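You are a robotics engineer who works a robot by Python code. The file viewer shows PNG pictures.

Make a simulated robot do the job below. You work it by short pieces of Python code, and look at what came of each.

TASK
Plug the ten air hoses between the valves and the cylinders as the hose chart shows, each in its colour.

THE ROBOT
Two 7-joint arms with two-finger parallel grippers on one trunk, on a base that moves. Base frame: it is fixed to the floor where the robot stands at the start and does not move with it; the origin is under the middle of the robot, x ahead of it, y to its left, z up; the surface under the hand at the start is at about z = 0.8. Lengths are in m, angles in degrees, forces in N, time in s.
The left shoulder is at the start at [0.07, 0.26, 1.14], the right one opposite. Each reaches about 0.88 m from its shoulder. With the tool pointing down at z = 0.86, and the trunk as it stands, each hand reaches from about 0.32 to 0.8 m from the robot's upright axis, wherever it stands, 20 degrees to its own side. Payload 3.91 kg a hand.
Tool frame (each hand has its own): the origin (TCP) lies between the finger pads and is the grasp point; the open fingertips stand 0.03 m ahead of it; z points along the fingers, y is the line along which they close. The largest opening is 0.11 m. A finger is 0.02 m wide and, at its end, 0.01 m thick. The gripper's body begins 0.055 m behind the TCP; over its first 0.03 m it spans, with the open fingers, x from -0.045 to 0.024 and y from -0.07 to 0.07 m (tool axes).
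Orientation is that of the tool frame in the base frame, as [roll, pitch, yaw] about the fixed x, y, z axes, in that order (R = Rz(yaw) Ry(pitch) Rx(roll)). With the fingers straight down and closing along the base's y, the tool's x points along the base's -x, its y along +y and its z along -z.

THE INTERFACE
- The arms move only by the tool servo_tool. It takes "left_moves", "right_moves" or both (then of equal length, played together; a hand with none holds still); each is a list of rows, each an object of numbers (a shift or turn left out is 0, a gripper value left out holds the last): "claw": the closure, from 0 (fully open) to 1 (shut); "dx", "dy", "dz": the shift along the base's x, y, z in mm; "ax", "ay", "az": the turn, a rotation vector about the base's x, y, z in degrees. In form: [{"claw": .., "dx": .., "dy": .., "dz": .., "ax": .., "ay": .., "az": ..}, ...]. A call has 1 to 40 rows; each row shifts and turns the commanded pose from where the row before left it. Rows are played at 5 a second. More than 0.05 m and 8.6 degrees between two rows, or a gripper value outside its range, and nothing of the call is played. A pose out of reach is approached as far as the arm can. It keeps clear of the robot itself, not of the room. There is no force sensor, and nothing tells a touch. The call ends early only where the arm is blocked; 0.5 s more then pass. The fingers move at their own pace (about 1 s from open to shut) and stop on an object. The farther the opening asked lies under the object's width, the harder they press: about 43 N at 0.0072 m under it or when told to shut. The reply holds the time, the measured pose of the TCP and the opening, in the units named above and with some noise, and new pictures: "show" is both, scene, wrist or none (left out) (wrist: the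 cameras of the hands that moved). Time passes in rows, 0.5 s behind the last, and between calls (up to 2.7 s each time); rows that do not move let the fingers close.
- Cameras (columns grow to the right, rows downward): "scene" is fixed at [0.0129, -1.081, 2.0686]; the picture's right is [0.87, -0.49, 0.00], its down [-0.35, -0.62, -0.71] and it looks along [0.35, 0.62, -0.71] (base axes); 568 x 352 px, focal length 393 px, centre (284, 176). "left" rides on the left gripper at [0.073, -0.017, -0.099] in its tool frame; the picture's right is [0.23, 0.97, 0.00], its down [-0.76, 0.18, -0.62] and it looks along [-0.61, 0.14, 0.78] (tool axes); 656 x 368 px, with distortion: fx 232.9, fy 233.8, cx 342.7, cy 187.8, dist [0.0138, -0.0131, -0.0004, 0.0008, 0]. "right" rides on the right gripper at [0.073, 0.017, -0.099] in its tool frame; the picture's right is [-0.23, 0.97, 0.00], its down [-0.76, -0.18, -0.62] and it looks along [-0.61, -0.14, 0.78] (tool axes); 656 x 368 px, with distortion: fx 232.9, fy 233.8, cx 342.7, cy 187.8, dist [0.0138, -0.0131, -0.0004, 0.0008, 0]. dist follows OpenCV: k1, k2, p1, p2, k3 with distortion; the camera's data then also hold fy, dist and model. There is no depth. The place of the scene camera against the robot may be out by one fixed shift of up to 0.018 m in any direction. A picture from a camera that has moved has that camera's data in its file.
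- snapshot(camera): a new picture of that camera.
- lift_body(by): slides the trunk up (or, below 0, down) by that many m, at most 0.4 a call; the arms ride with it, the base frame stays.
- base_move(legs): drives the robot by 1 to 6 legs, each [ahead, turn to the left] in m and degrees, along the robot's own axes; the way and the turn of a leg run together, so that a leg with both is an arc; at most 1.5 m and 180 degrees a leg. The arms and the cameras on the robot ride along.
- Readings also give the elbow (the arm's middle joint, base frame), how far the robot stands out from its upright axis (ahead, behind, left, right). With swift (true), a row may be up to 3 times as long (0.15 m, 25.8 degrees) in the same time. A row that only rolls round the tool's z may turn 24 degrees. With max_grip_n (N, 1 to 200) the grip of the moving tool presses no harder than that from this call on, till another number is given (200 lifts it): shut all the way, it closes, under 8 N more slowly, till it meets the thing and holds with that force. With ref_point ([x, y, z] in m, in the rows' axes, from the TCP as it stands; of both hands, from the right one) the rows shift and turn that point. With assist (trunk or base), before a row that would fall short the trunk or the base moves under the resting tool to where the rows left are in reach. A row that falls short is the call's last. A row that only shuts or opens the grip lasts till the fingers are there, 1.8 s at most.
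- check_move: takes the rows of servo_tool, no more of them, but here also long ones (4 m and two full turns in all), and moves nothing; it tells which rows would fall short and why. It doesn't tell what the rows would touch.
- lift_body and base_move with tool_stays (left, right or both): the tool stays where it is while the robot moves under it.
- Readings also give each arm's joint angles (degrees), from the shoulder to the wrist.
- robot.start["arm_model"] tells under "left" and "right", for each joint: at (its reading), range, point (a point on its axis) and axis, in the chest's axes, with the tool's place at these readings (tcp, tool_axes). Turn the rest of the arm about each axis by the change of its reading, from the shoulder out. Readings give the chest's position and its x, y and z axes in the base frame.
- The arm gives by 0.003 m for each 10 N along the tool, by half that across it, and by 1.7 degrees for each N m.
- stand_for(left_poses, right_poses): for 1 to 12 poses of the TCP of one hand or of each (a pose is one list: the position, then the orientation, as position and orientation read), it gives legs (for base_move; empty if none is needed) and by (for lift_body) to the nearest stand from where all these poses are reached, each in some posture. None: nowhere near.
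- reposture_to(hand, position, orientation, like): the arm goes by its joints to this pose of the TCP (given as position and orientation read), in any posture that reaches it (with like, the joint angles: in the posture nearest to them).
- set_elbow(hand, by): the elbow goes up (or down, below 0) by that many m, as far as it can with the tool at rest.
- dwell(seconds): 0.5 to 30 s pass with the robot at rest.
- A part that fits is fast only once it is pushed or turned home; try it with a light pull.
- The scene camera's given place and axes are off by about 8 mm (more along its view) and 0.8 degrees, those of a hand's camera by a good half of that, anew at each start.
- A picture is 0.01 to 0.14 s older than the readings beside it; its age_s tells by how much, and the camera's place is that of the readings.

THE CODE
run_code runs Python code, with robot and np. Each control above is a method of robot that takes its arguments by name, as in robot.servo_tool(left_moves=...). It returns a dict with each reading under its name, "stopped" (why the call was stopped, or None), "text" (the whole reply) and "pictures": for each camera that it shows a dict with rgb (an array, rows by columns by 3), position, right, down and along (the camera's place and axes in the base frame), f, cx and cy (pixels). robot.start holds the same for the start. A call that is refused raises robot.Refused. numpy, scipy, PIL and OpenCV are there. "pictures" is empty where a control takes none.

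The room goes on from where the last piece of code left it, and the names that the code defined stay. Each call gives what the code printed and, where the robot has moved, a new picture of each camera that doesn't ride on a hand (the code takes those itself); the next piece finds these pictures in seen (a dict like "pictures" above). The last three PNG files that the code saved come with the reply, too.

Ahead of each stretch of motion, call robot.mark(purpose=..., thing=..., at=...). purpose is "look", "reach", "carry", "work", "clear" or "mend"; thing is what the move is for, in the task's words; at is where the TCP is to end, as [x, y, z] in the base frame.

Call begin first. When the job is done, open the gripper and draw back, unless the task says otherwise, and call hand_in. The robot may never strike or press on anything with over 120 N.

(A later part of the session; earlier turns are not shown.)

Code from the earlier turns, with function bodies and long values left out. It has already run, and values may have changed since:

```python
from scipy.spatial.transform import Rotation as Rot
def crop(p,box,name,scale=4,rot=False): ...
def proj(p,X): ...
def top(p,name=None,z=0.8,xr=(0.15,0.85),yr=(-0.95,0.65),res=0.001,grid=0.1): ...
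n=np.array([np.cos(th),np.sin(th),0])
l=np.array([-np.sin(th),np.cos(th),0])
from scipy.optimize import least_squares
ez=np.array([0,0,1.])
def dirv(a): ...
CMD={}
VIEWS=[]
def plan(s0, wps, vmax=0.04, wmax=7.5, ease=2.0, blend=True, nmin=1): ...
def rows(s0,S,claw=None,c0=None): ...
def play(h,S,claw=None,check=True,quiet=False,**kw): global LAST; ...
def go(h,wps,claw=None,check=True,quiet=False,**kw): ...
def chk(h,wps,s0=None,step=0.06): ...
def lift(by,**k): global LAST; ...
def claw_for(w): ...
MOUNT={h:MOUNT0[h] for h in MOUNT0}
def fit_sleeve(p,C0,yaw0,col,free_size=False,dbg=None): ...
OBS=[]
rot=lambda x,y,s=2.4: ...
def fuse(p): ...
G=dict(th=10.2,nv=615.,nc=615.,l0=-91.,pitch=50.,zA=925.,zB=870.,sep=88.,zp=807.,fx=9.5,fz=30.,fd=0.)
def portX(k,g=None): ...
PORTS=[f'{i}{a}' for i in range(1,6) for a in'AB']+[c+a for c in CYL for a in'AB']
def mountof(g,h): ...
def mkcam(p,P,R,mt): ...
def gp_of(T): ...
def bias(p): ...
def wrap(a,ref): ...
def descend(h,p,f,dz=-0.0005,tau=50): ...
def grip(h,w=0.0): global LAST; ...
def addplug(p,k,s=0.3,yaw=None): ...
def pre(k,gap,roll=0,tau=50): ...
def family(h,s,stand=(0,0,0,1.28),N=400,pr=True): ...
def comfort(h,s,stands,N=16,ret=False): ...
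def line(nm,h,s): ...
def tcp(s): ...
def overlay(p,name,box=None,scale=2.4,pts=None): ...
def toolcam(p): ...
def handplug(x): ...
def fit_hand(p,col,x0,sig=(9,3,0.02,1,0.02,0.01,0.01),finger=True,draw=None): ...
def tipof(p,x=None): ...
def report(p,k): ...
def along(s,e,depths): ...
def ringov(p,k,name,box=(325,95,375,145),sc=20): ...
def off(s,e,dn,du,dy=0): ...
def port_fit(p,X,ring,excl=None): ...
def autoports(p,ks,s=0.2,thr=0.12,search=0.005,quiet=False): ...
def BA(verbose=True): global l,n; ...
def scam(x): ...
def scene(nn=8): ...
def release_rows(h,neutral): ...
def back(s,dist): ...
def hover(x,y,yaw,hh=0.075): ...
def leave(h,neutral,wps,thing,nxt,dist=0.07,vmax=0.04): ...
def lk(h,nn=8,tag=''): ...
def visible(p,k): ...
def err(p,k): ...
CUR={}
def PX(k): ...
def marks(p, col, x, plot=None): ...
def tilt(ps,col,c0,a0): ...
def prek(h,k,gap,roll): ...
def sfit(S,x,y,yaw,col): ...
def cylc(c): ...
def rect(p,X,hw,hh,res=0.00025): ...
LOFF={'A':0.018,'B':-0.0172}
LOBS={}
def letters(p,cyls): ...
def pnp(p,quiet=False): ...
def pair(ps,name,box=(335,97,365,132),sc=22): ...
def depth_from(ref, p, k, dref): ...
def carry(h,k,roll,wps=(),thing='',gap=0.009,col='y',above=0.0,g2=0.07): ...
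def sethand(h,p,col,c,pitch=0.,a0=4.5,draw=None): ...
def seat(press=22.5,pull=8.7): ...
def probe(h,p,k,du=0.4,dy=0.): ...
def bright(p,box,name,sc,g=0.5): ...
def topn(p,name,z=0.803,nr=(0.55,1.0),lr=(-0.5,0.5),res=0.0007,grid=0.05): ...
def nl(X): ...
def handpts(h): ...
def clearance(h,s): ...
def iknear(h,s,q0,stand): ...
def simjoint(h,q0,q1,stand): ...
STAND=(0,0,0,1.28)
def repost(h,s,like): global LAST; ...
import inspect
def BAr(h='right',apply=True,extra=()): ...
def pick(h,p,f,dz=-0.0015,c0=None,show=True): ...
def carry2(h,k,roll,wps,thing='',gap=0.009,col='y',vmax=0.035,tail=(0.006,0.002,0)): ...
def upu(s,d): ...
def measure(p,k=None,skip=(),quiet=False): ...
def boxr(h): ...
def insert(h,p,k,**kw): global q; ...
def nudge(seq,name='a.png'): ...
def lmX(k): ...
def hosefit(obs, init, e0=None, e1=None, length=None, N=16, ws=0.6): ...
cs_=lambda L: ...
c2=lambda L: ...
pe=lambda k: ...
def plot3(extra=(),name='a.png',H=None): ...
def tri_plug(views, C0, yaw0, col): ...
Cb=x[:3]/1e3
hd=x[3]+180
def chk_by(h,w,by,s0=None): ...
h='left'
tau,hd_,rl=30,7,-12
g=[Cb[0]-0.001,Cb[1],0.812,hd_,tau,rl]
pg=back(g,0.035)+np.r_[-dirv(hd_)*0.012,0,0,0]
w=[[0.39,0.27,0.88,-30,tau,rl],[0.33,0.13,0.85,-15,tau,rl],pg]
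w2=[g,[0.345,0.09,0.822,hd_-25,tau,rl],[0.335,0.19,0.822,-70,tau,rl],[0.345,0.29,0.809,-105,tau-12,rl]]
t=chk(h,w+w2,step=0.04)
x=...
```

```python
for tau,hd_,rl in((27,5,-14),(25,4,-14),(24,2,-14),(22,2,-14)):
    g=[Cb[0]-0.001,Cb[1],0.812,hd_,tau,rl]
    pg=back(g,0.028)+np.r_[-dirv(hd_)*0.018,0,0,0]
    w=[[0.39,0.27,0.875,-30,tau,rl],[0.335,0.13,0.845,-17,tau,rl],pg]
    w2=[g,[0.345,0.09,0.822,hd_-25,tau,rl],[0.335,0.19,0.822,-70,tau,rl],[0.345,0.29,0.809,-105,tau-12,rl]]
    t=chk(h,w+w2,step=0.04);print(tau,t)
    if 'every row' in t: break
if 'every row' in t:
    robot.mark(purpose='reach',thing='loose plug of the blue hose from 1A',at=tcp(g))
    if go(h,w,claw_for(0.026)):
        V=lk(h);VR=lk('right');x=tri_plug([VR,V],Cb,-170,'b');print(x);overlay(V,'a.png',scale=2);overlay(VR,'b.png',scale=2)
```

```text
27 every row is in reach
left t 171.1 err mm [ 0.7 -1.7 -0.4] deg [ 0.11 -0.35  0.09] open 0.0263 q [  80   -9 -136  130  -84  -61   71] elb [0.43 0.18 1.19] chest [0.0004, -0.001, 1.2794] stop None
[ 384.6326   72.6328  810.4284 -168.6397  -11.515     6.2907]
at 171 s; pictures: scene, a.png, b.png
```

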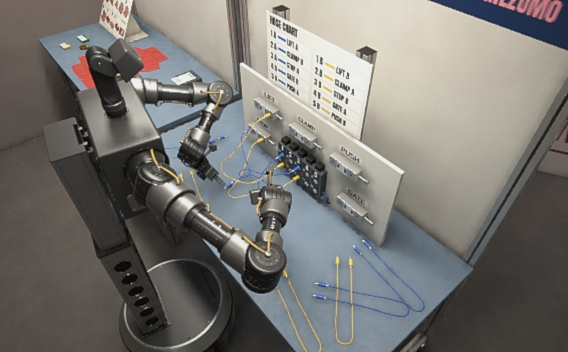

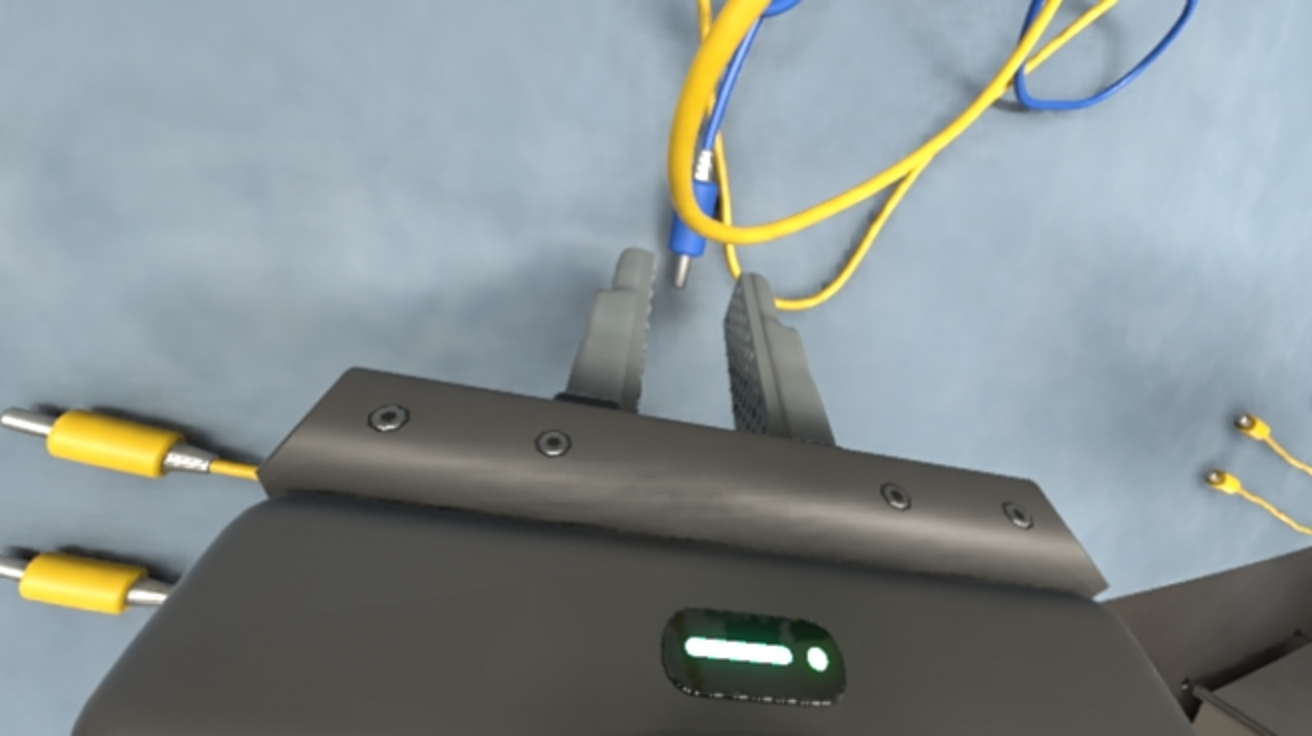

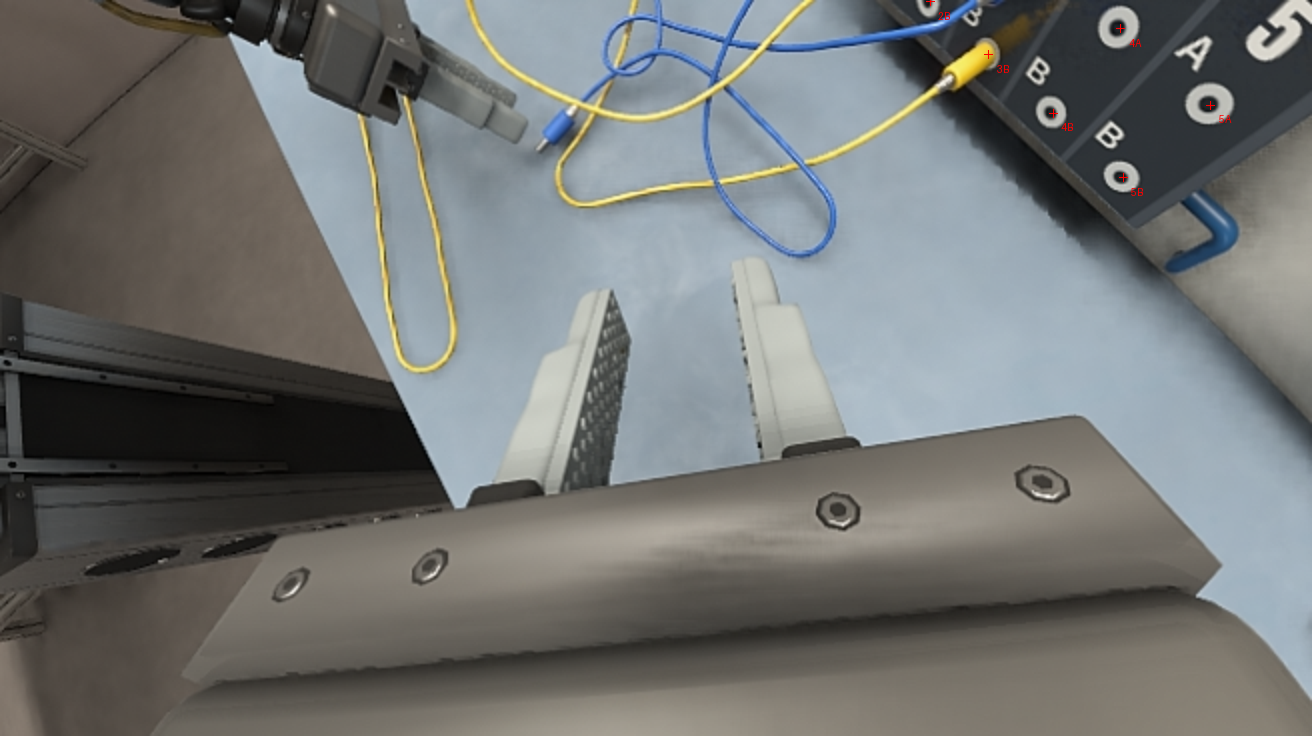

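```python
g=[0.3815,0.0732,0.812,hd_,tau,rl]
if go(h,[np.array(g)+[-0.008,-0.001,0.006,0,0,0],g],vmax=0.02):
    grip(h);V=lk(h);VR=lk('right');crop(V,(270,40,430,200),'a.png',5);crop(VR,(220,0,380,130),'b.png',6)
```

```text
left t 172.4 err mm [ 1.2 -2.   0.4] deg [ 0.15 -0.14 -0.07] open 0.0263 q [  78    2 -131  122  -66  -62   39] elb [0.44 0.25 1.18] chest [0.0, -0.0007, 1.2814] stop None
left t 173.2 err mm [ 1.1 -2.5  0.3] deg [ 0.15 -0.14 -0.07] open 0.0125 q [  78    2 -131  122  -66  -61   39] elb [0.44 0.25 1.18] chest [0.0, -0.0012, 1.2814] stop None
at 173 s; pictures: scene, a.png, b.png
```

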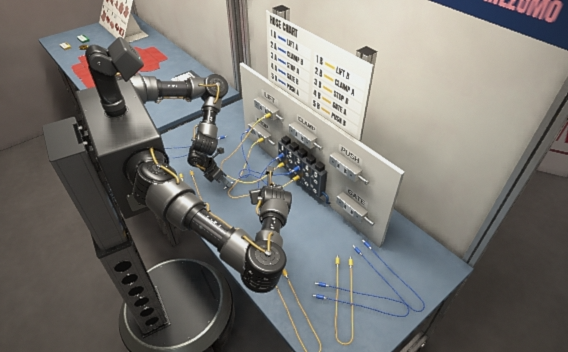

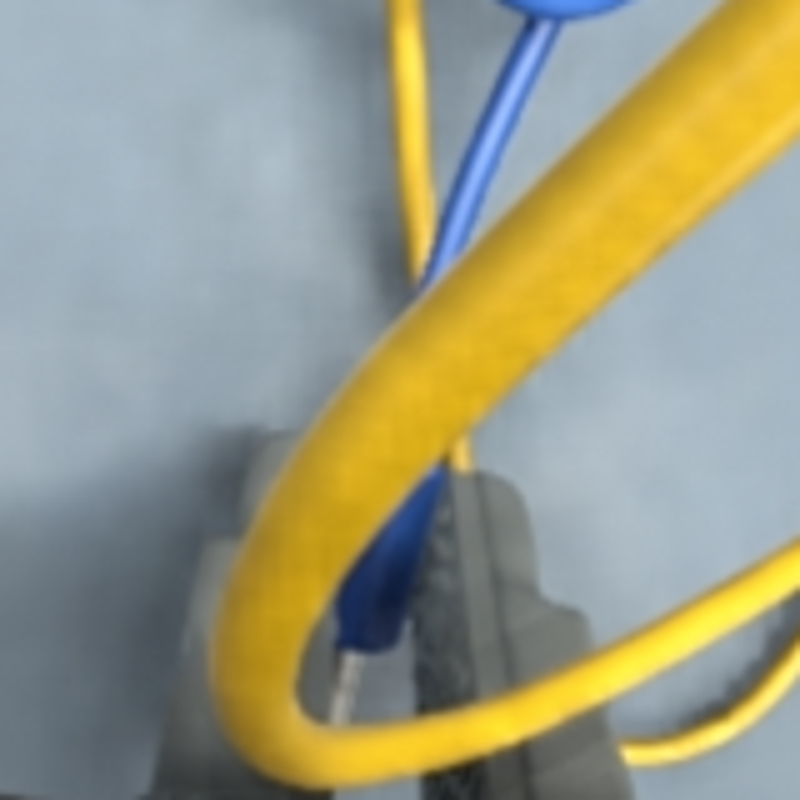

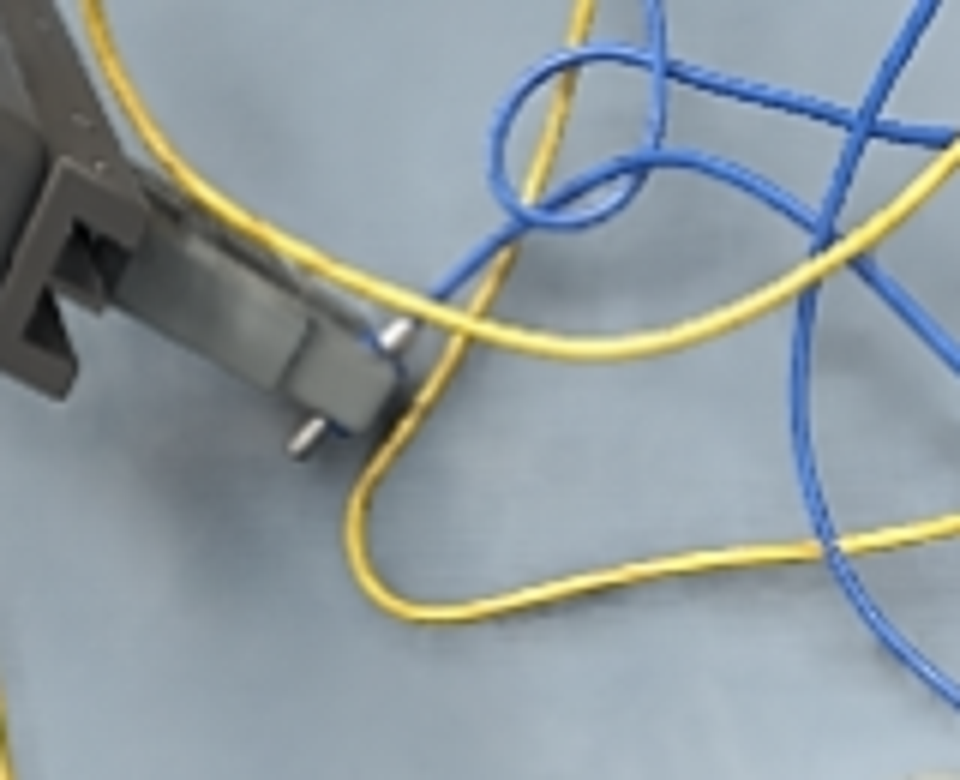

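```python
end=[0.345,0.28,0.8105,-105,tau-11,-5]
w2=[[0.348,0.085,0.824,hd_-22,tau,rl],[0.33,0.18,0.824,-72,tau-3,rl],end]
robot.mark(purpose='carry',thing='loose plug of the blue hose from 1A, to where it can be gripped for plugging',at=tcp(end))
if go(h,w2,vmax=0.03):
    V=lk(h);VR=lk('right');overlay(V,'a.png',scale=2);overlay(VR,'b.png',scale=2);S0=scene();crop(S0,(170,85,350,225),'c.png',6)
```

```text
left t 177.3 err mm [-1.  -0.  -0.2] deg [ 0.18  0.15 -0.19] open 0.0126 q [  81   49 -124  118  -47   -8 -134] elb [0.33 0.53 1.23] chest [0.0, -0.001, 1.2809] stop None
at 177 s; pictures: scene, a.png, b.png, c.png
```

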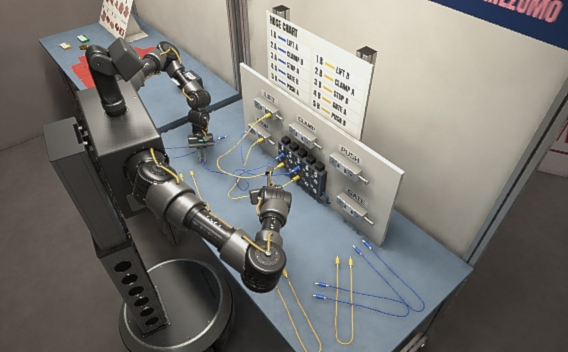

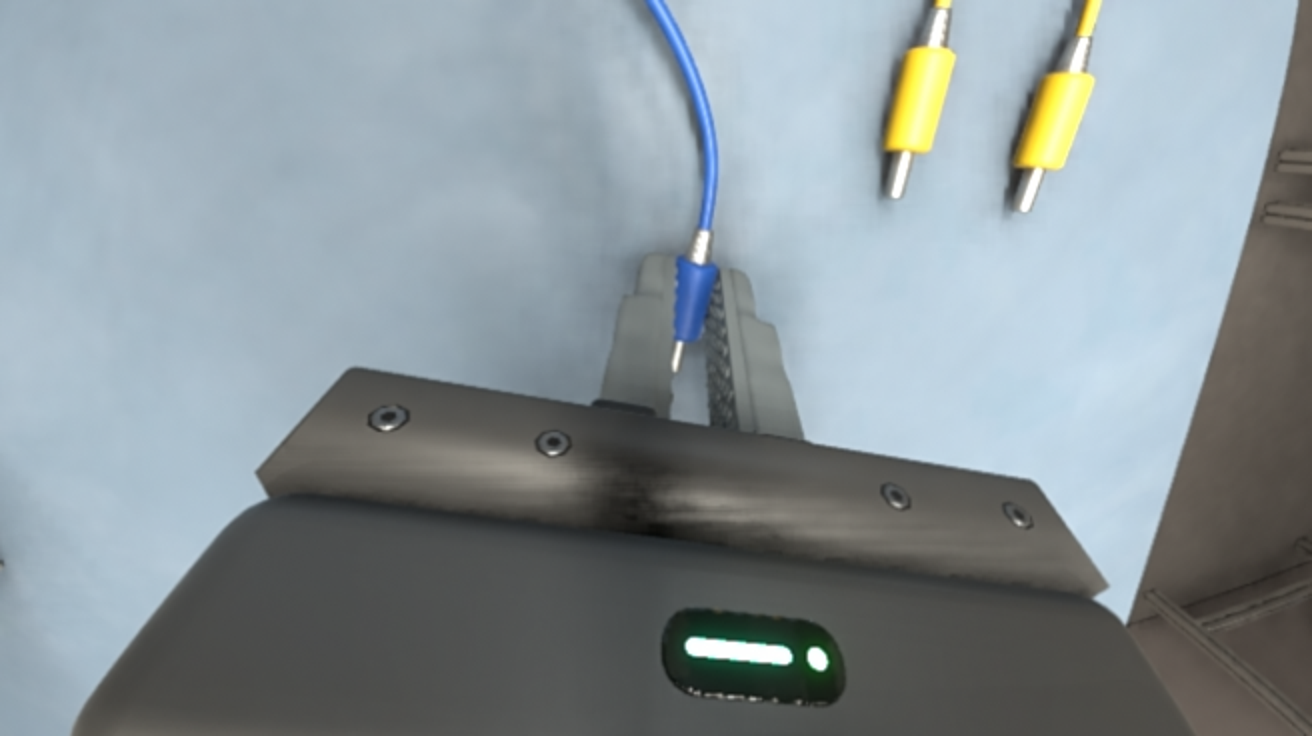

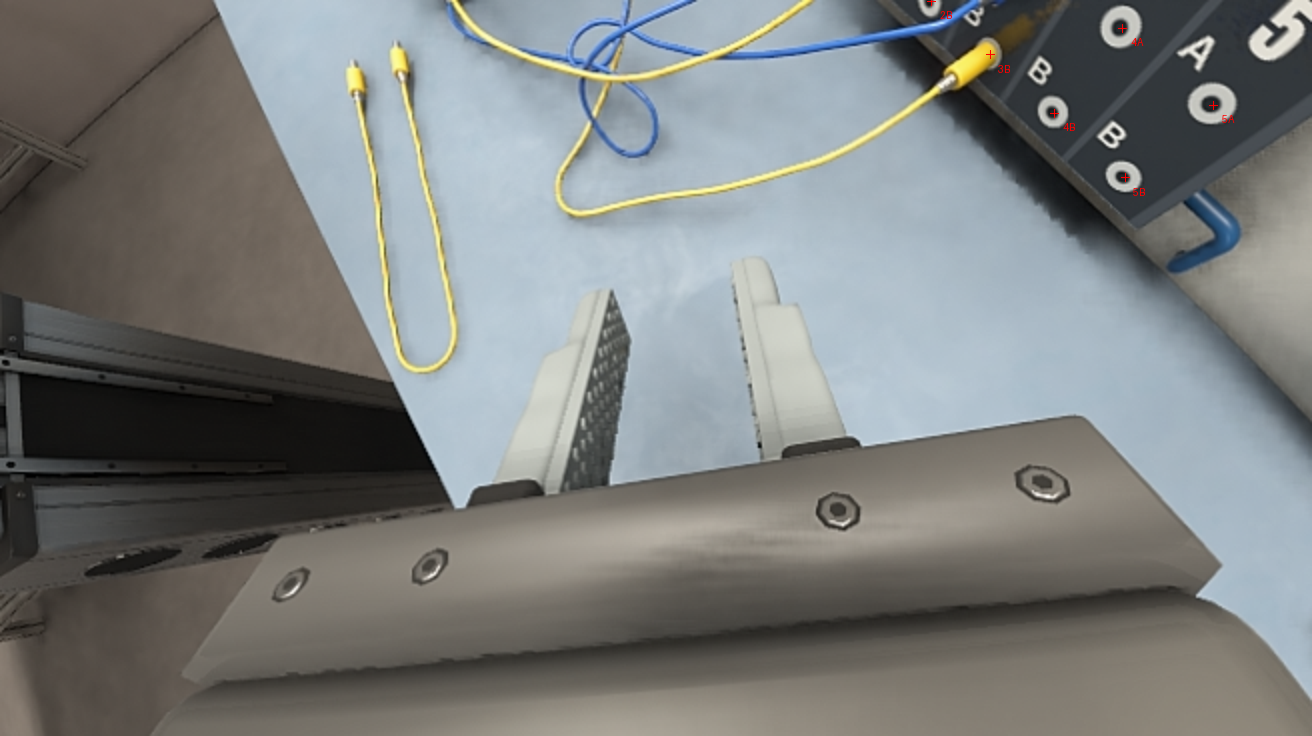

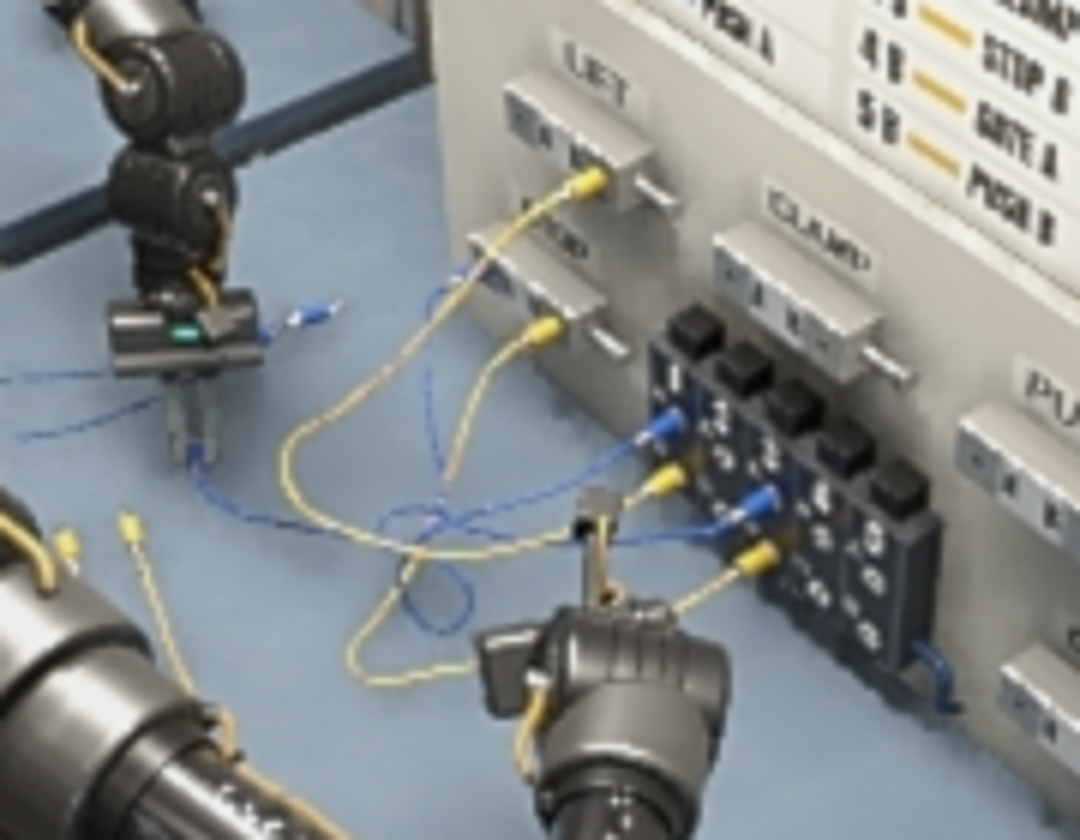

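```python
s=CMD[h].copy();park=[0.44,0.47,0.95,-60,40,0]
w=[s+[0,0.005,0.05,0,0,0],[0.38,0.38,0.92,-90,28,0],park];print(chk(h,w,step=0.04))
robot.mark(purpose='clear',thing='loose plug of the blue hose from 1A',at=tcp(park))
play(h,np.array([s]),[claw_for(0.034)],quiet=True)
go(h,w,claw_for(0.034))
VL=lk('left');overlay(VL,'a.png',scale=2);S0=scene();top(S0,'b.png',z=0.806,xr=(0.15,0.7),yr=(-0.15,0.5),res=0.0007,grid=0.05)
```

```text
every row is in reach
left t 181.0 err mm [ 1.   0.3 -0.7] deg [ 0.21  0.03 -0.04] open 0.0342 q [  92   86 -113  103  -39   23 -130] elb [0.12 0.64 1.27] chest [0.0, -0.0007, 1.2809] stop None
at 181 s; pictures: scene, a.png, b.png
```

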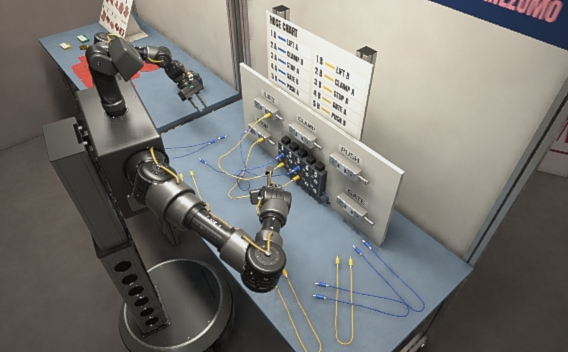

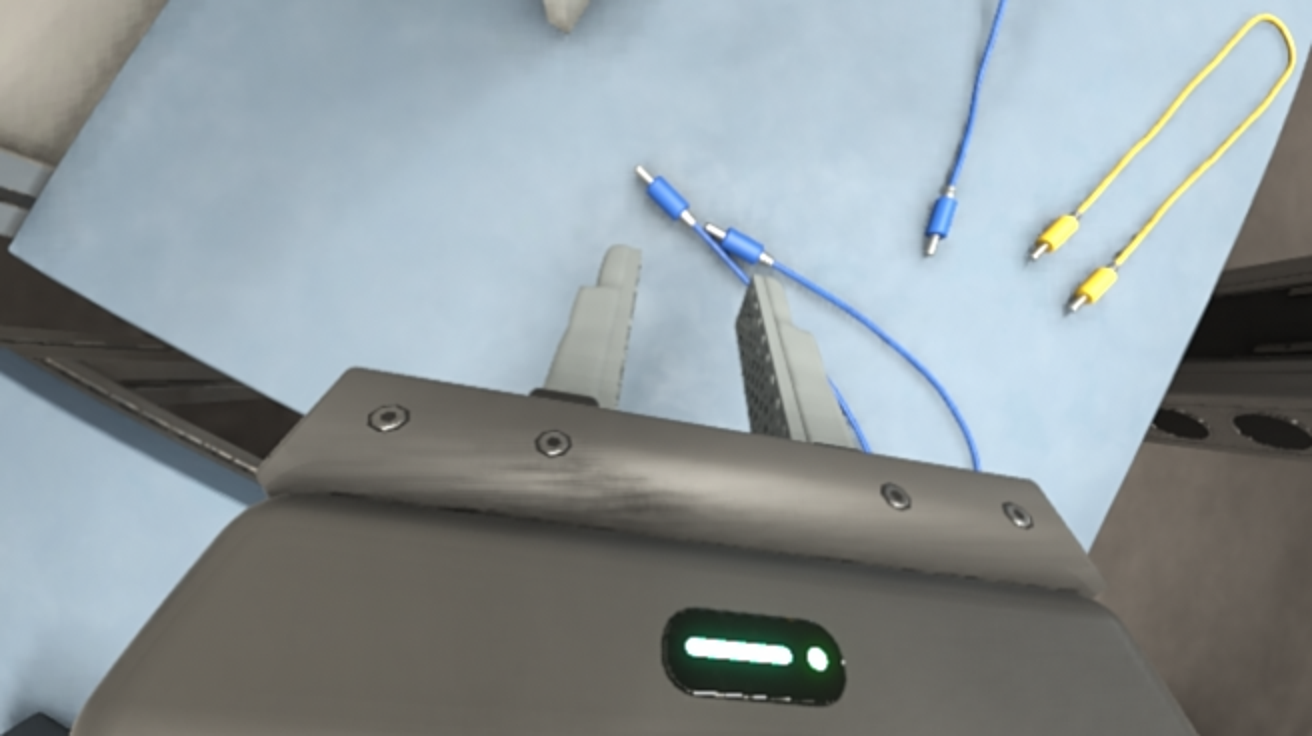

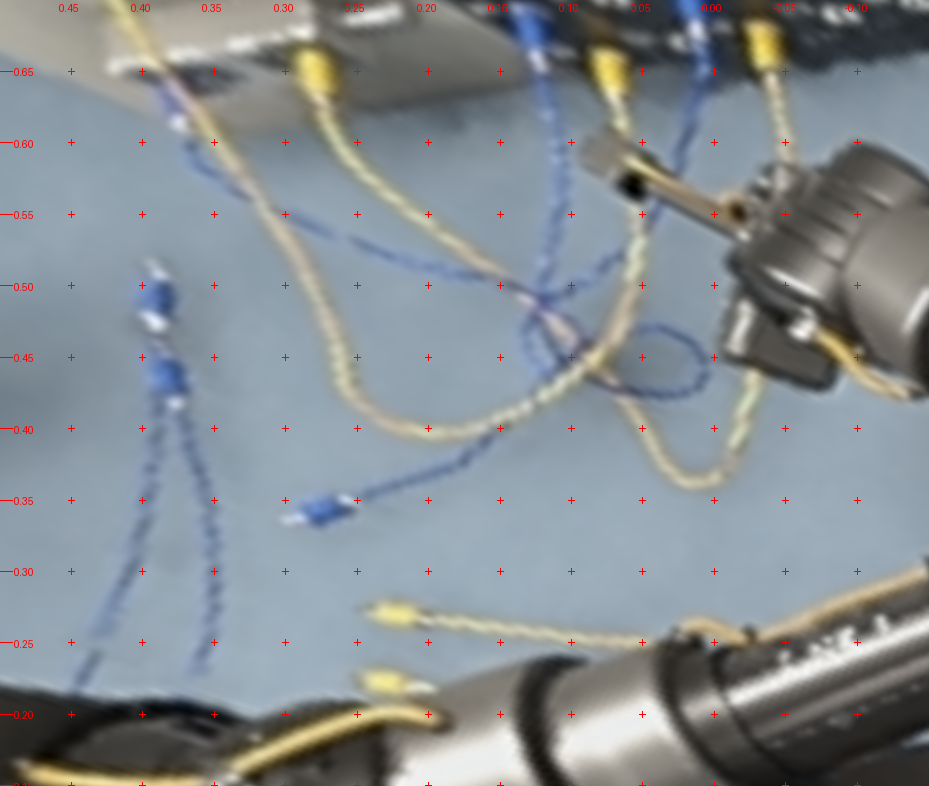

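```python
h='right'
f0=fit_sleeve(VL,[0.342,0.276,G['zp']/1e3],105,'b');print(f0)
hv=hover(f0['C'][0],f0['C'][1],92,0.07)
w=[[0.33,-0.05,0.90,82,50,0],[0.305,0.14,0.885,88,50,0],hv]
print(chk(h,w+[[*f0['C'],92,50,0]],step=0.04))
robot.mark(purpose='reach',thing='blue hose plug for LIFT A',at=tcp([*f0['C'],92,50,0]))
if go(h,w,claw_for(0.036)):
    V=lk(h);f=fit_sleeve(V,f0['C'],f0['yaw'],'b');f['col']='b';print(f);overlay(V,'a.png',scale=2)
```

```text
{'C': array([0.3447, 0.2741, 0.8063]), 'yaw': np.float64(111.75807970867254), 'r': np.float64(0.006729252273996869), 'ln': np.float64(0.021059846036375774), 'uv': array([470.8761, 107.8514]), 'rms': np.float64(0.09592780297806382)}
every row is in reach
right t 184.7 err mm [1.8 0.7 0.8] deg [ 0.2   0.13 -0.25] open 0.0362 q [  54   -4  -91   90  -35  -25 -116] elb [ 0.37 -0.2   1.06] chest [0.0001, -0.0014, 1.2784] stop None
{'C': array([0.3444, 0.2769, 0.8063]), 'yaw': np.float64(111.1381023924214), 'r': np.float64(0.006707559750311204), 'ln': np.float64(0.022649554562099588), 'uv': array([350.3448, 166.4215]), 'rms': np.float64(0.07798170506548249), 'col': 'b'}
at 185 s; pictures: scene, a.png
```

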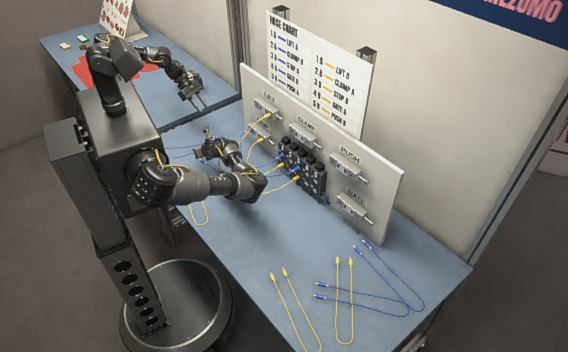

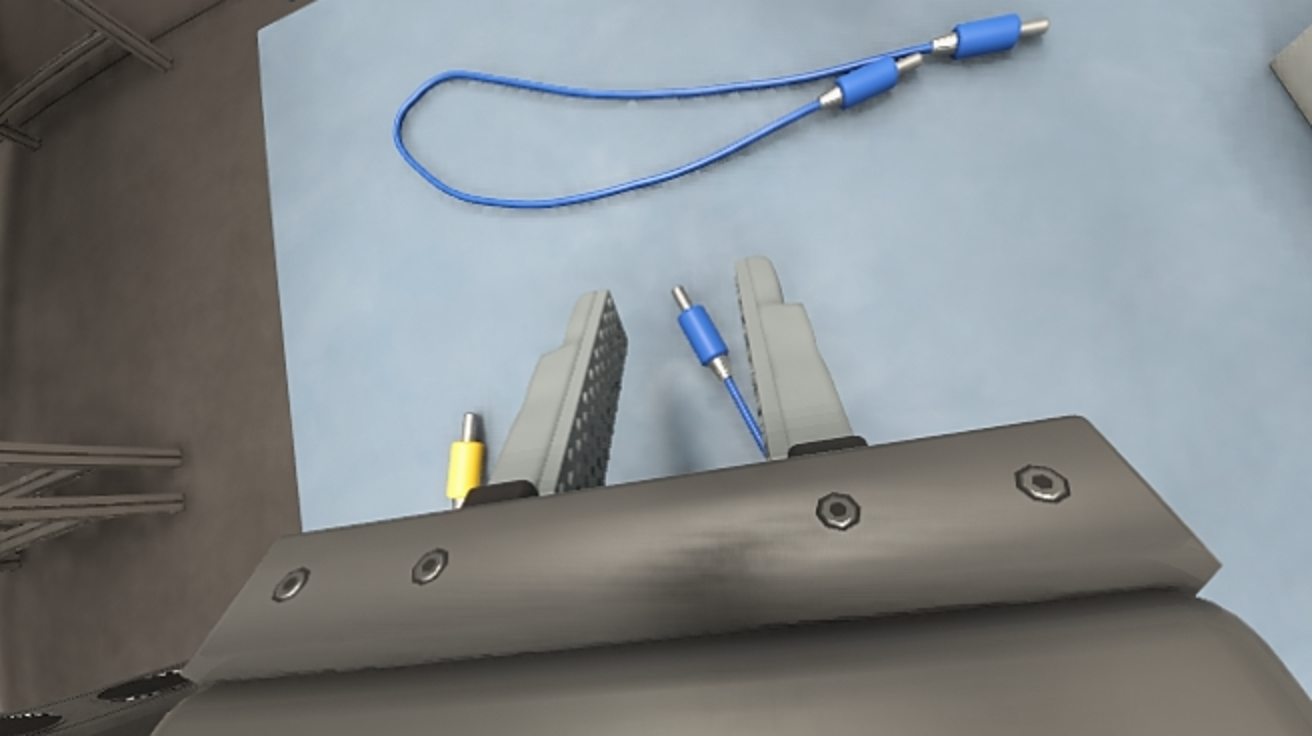

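```python
print(chk(h,[[*(f['C']+ez*0.03),109,50,0],[*f['C'],109,50,0]],step=0.03))
f['yaw']=109.5
Va,Vb=pick(h,V,f)
```

```text
every row is in reach
right t 186.3 err mm [0.7 0.9 1.9] deg [0.36 0.19 0.08] open 0.0365 q [  55  -12  -97   66  -35    2 -135] elb [ 0.36 -0.15  1.07] chest [0.0, -0.0018, 1.2785] stop None
right t 187.0 err mm [1.  0.5 2. ] deg [ 0.12 -0.03  0.02] open 0.0125 q [  55  -12  -97   66  -36    2 -135] elb [ 0.37 -0.15  1.07] chest [-0.0001, -0.0019, 1.2784] stop None
from readings [ 4.87  0.79 -0.06]
tilt [-1.4   0.59] a [4.63 5.06]
hand [ 5.01  0.08 -0.19  0.31 -0.4   6.96 24.  ] 0.06
at 187 s; pictures: scene, a.png
```

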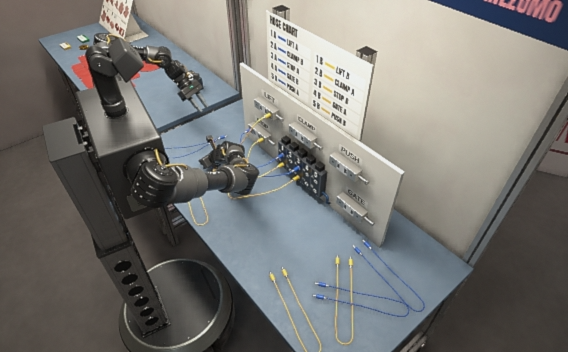

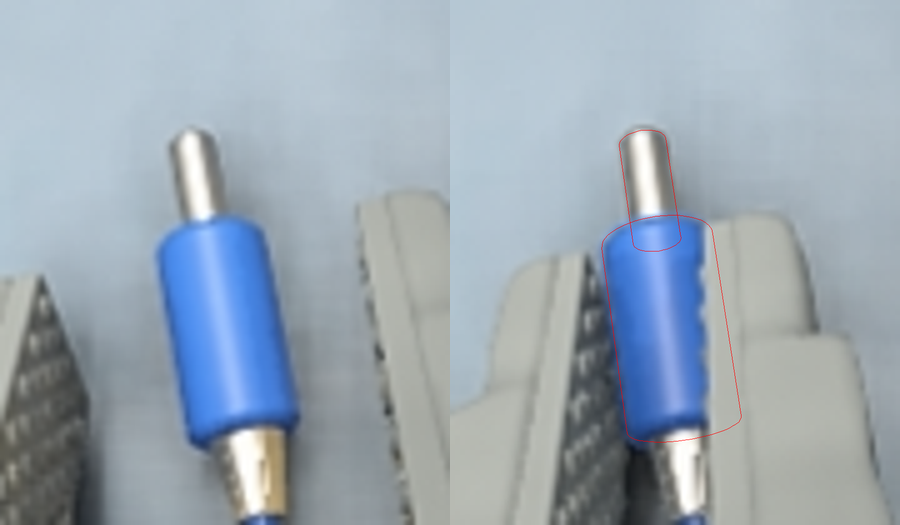

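```python
s=CMD[h].copy()
for rl in(28,35,40):
    w=[[0.35,0.265,0.89,88,50,0],[0.45,0.22,1.04,45,50,rl*0.7],prek(h,'LIFTA',0.07,rl)+[0,0.004,0.004,0,0,0]]
    t=chk(h,w+[prek(h,'LIFTA',-0.022,rl)],step=0.04);print(rl,t,comfort(h,prek(h,'LIFTA',-0.01,rl),[STAND],ret=True))
    if 'every row' in t: break
if 'every row' in t: V2=carry2(h,'LIFTA',rl,w,'blue hose plug to LIFT A',col='b')
```

```text
28 every row is in reach (array([15.729]), array([[ 87.1283,  -7.271 , -85.8897,  91.0606, -62.9639, -51.9292,  -4.6122]]))
right t 191.3 err mm [-0.6 -0.5 -0.8] deg [-0.27 -0.04  0.18] open 0.0124 q [ 89  -8 -88  95 -67 -52   3] elb [ 0.44 -0.18  1.28] chest [0.0003, -0.0016, 1.2784] stop None
93 ['LIFTA[-1.2  0.3]q0.06r3.41']
   ['A@LIFT[-2.3  0.9]0.98', 'B@LIFT[-2.7  1.2]0.97']
   pnp e [-0.27 -1.46  0.41  0.   -0.    0.03] n 3 rms 2.1 sd_u 0.17
hand [ 4.57  0.03 -0.19  0.43 -0.4   6.96 24.23] 0.056
LIFTA port-tip n 9.71 u -1.15 y -1.15 | axis l -0.15 z -0.21
at 192 s; pictures: scene, a.png, b.png
```

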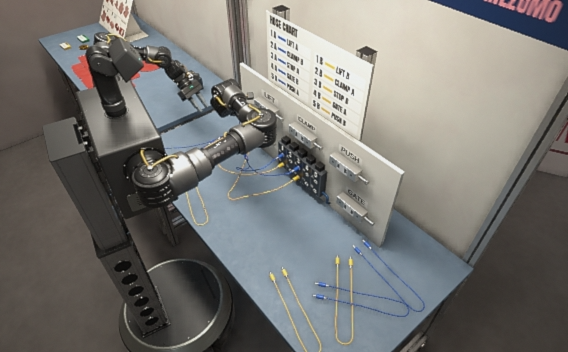

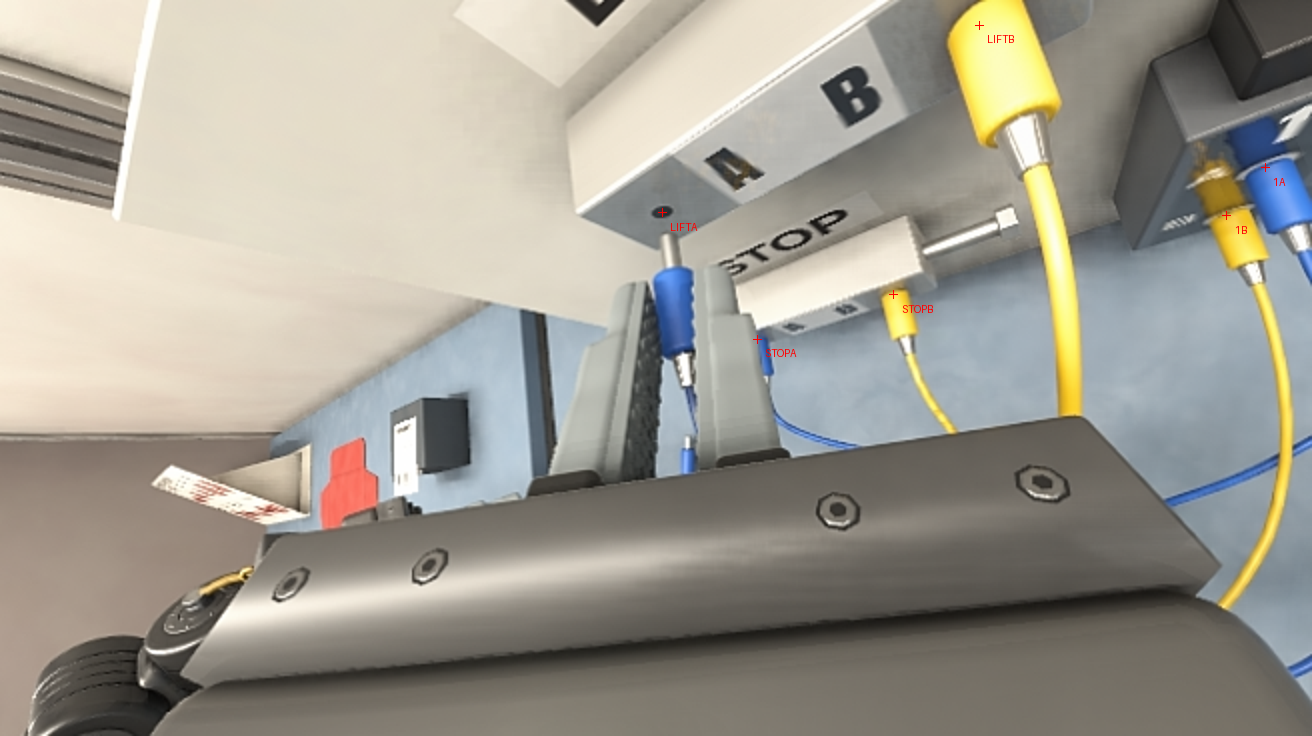

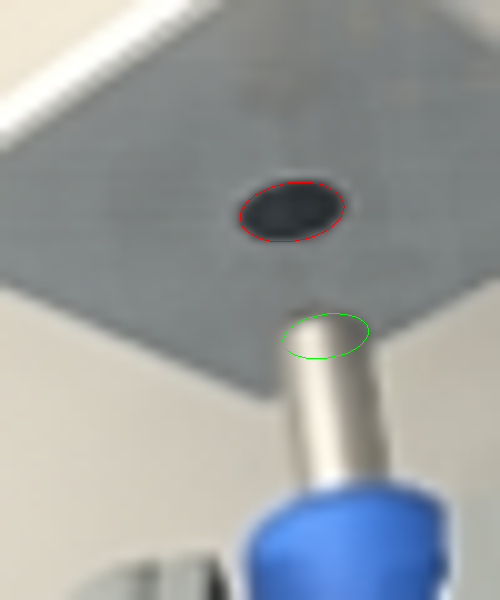

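```python
vs=[p for p in VIEWS if p['tag'].startswith('pre ') and not p['tag'][4].isdigit()];print([(p['id'],p['tag'],len(LOBS.get(p['id'],[]))) for p in vs],LOFF)
def lmX0(k,x): return cylc(k[2:])+l*(LOFF[k[0]]+x[0 if k[0]=='A' else 1]/1e3)+ez*x[2 if k[0]=='A' else 3]/1e3+n*x[4]/1e3
def f_(x):
    r=[]
    for j,p in enumerate(vs):
        e=x[5+6*j:11+6*j];P,R=p['Tf'];c=mkcam(p,P+e[:3]/1e3,Rot.from_rotvec(e[3:],degrees=True).as_matrix()@R,MOUNT[p['h']])
        for o in OBS:
            if o[0]==p['id']: r+=list((proj(c,portX(o[1]))-o[2])/o[3])
        for o in LOBS.get(p['id'],[]): r+=list((proj(c,lmX0(o[1],x))-o[2])/o[3])
        r+=list(e[:3]/0.7)+list(e[3:]/0.08)
    return np.r_[r,x[:5]/3]
s_=least_squares(f_,np.zeros(5+6*len(vs)),loss='soft_l1');print(s_.x[:5].round(2),np.sqrt(np.diag(np.linalg.inv(s_.jac.T@s_.jac)))[:5].round(2),np.sqrt(np.mean(s_.fun**2)));print(s_.x[5:].reshape(-1,6).round(2))
LX=s_.x[:5].copy()
def lmX(k): return portX(k) if k in PORTS else lmX0(k,LX)
measure(V2);err(V2,'LIFTA')
```

```text
[(8, 'pre STOPB', 0), (35, 'pre STOPA', 2), (75, 'pre LIFTB', 2), (93, 'pre LIFTA', 2)] {'A': 0.018, 'B': -0.0172}
[-0.19 -0.43 -0.48 -0.52  0.34] [0.11 0.15 0.1  0.12 0.09] 0.386436047121263
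[[ 0.46  0.74 -0.25  0.05  0.02 -0.01]
 [-0.05 -0.52 -0.03  0.01  0.    0.  ]
 [ 0.2  -0.33 -0.37 -0.07  0.02  0.07]
 [ 0.16 -0.75 -0.31 -0.03 -0.    0.03]]
93 ['LIFTA[ 0.1 -0.1]q0.06r3.44']
   ['A@LIFT[ 0.3 -0.2]0.98', 'B@LIFT[ 1.  -0.5]0.96']
   pnp e [ 0.15 -0.76 -0.31 -0.02 -0.    0.02] n 3 rms 0.23 sd_u 0.15
LIFTA port-tip n 9.17 u -0.22 y -0.95 | axis l -0.16 z -0.21
at 192 s; pictures: none, as the robot has not moved
```

```python
insert(h,V2,'LIFTA',du=0.25)
```

```text
LIFTA port-tip n 9.17 u -0.22 y -0.95 | axis l -0.16 z -0.21
right t 193.7 err mm [-0.6  0.4  1.4] deg [-0.45  0.13  0.07] open 0.0124 q [ 90  -8 -89  92 -63 -50   0] elb [ 0.44 -0.18  1.28] chest [-0.0005, -0.0008, 1.2788] stop None
   ['A@LIFT[-2.2 -0.8]0.98', 'B@LIFT[-2.6 -0.8]0.97']
   pnp e [-0.45 -0.98 -0.77 -0.02  0.    0.02] n 2 rms 0.47 sd_u 0.28
LIFTA port-tip n -3.50 u -0.42 y -0.20 | axis l -0.27 z -0.34
   ['A@LIFT[-3.  -1.4]0.97', 'B@LIFT[-3.3 -1.6]0.97']
   pnp e [-0.62 -1.13 -1.36 -0.02  0.01  0.02] n 2 rms 0.42 sd_u 0.28
LIFTA port-tip n -13.42 u -0.04 y -0.21 | axis l 0.17 z -0.76
right t 196.1 err mm [ 4.4  0.4 -1.1] deg [ 0.18 -0.3   0.25] open 0.0124 q [ 90  -7 -89  91 -61 -50  -2] elb [ 0.44 -0.18  1.28] chest [0.0011, 0.0014, 1.2779] stop None
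   ['A@LIFT[-2.5  0.8]0.97', 'B@LIFT[-3.   1.2]0.97']
   pnp e [ 0.39 -1.21 -0.62 -0.02  0.    0.02] n 2 rms 0.34 sd_u 0.27
LIFTA port-tip n -13.33 u -0.09 y -0.26 | axis l -0.22 z 0.19
depth pressed 13.42 pulled 13.33 HOLDS
at 196 s; pictures: scene, c.png
```

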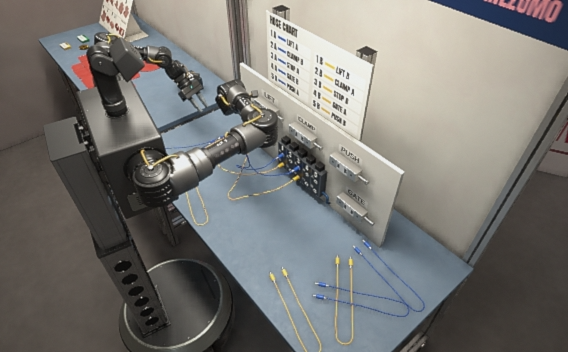

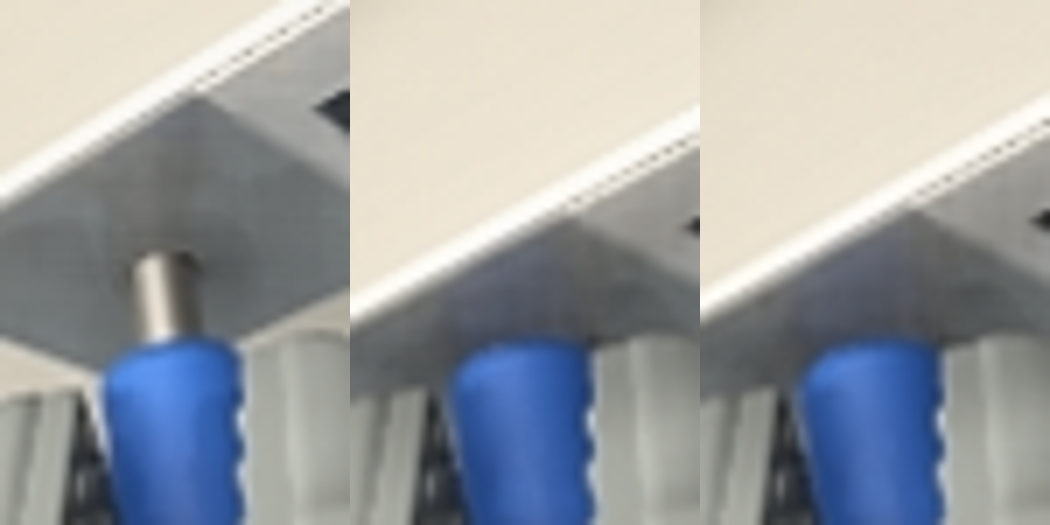

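```python
OPEN=0.034
hv=hover(0.271,0.229,82,0.07)
wp=[[0.43,0.19,1.11,45,50,20],[0.31,0.205,0.97,76,50,0],hv]
t=chk(h,[back(CUR['neutral'],0.075)]+wp+[[0.271,0.229,0.806,82,50,0]],step=0.04);print(t)
if 'every row' in t:
    leave(h,CUR['neutral'],wp,'blue hose plug in LIFT A',('reach','yellow hose plug for valve 2B'),dist=0.075)
    V=lk(h);f=fit_sleeve(V,[0.271,0.229,G['zp']/1e3],82,'y');f['col']='y';print(f);overlay(V,'a.png',scale=2);S0=scene();crop(S0,(170,85,350,225),'c.png',6)
```

```text
every row is in reach
right t 200.6 err mm [-0.8 -1.8  0.5] deg [-0.13 -0.18 -0.03] open 0.0343 q [  63   -4 -114  111  -16  -47  -98] elb [ 0.4 -0.2  1.1] chest [0.0014, 0.0002, 1.2809] stop None
{'C': array([0.2713, 0.224 , 0.8063]), 'yaw': np.float64(82.48487754866507), 'r': np.float64(0.007006026265381332), 'ln': np.float64(0.02402577673294976), 'uv': array([353.0932, 171.7027]), 'rms': np.float64(0.10195408692284287), 'col': 'y'}
at 201 s; pictures: scene, a.png, c.png
```

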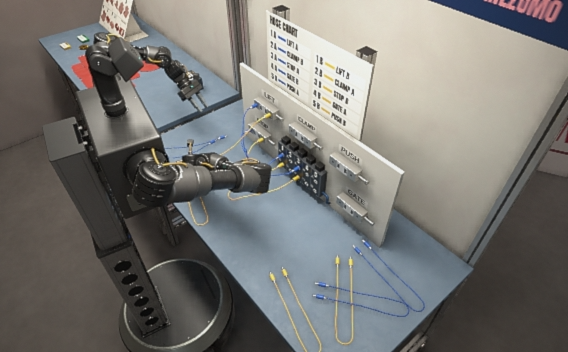

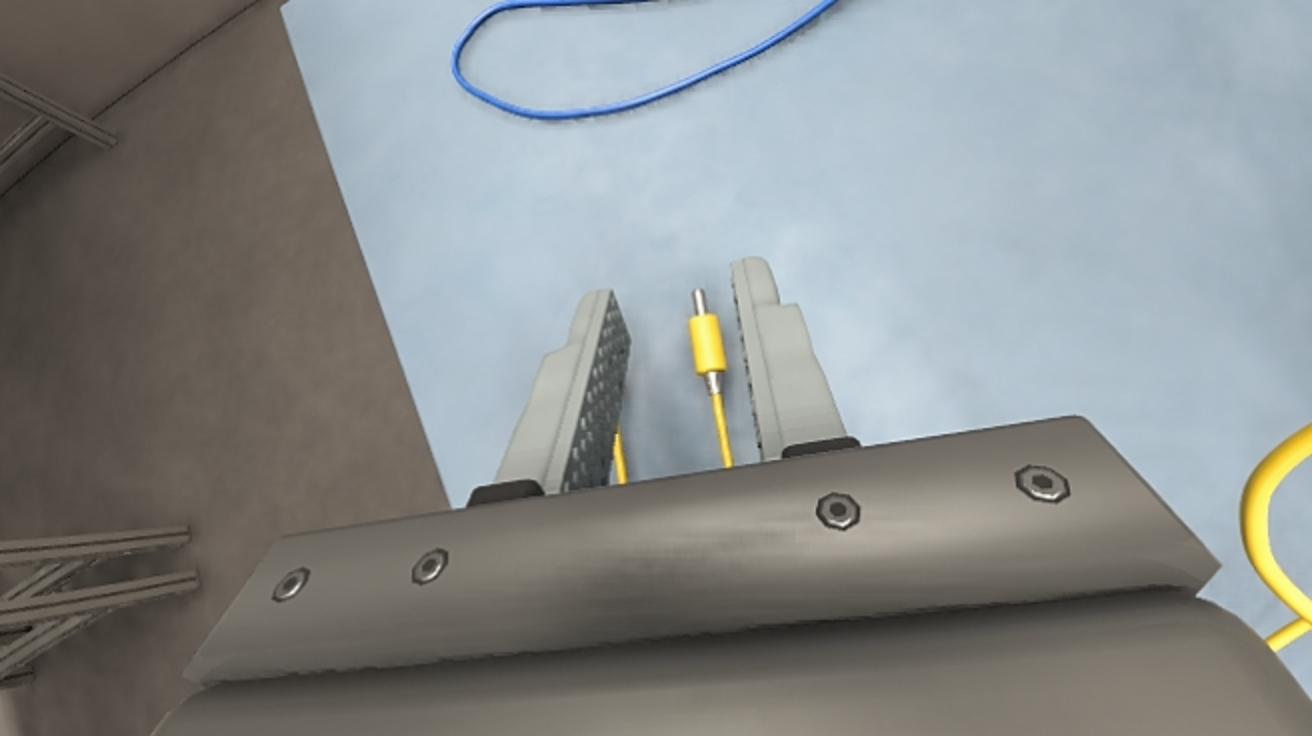

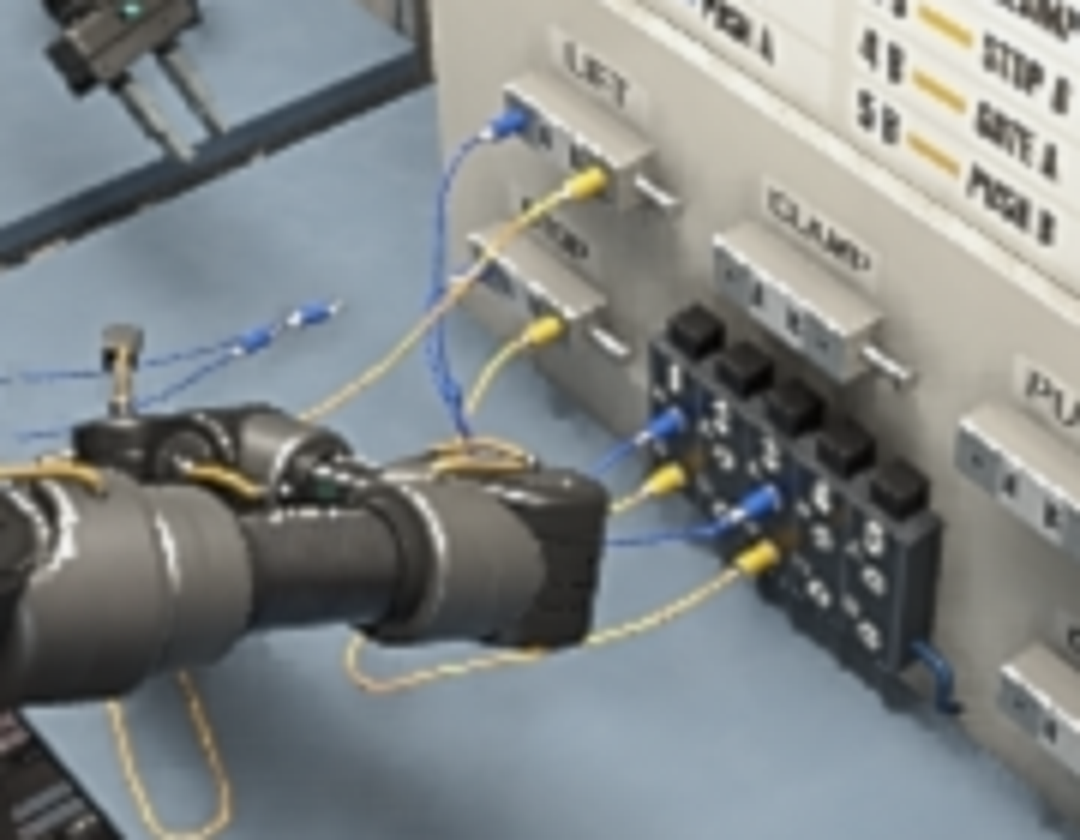

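```python
Va,Vb=pick(h,V,f)
for rl in(10,15,20):
    w=[[0.29,0.2,0.90,88,50,0],[0.32,0.04,0.925,88,50,0],[0.42,-0.10,0.96,65,50,5],upu(prek(h,'2B',0.075,rl),0.105),upu(prek(h,'2B',0.028,rl),0.03)]
    print(rl,chk(h,w+[prek(h,'2B',-0.022,rl)],step=0.04),clearance(h,prek(h,'2B',-0.013,rl)))
```

```text
right t 202.4 err mm [0.  0.2 1.7] deg [-0.12 -0.11 -0.04] open 0.0343 q [  56   -4 -120   99   -4  -40 -110] elb [ 0.37 -0.2   1.06] chest [0.0014, -0.0001, 1.281] stop None
right t 203.1 err mm [-1.7 -0.8  1.8] deg [ 0.1  -0.01  0.02] open 0.0122 q [  56   -4 -120  100   -3  -40 -111] elb [ 0.37 -0.21  1.06] chest [0.0011, 0.0, 1.2809] stop None
from readings [ 4.59  1.61 -0.47]
tilt [0.61 1.25] a [3.5  4.08]
hand [ 3.74  0.2  -0.21  0.54  0.93  6.96 24.19] 0.059
10 every row is in reach {'panel': np.float64(0.036), 'wall': np.float64(0.235), 'table': np.float64(0.058)}
15 every row is in reach {'panel': np.float64(0.036), 'wall': np.float64(0.235), 'table': np.float64(0.056)}
20 every row is in reach {'panel': np.float64(0.036), 'wall': np.float64(0.235), 'table': np.float64(0.054)}
at 203 s; pictures: scene, a.png
```

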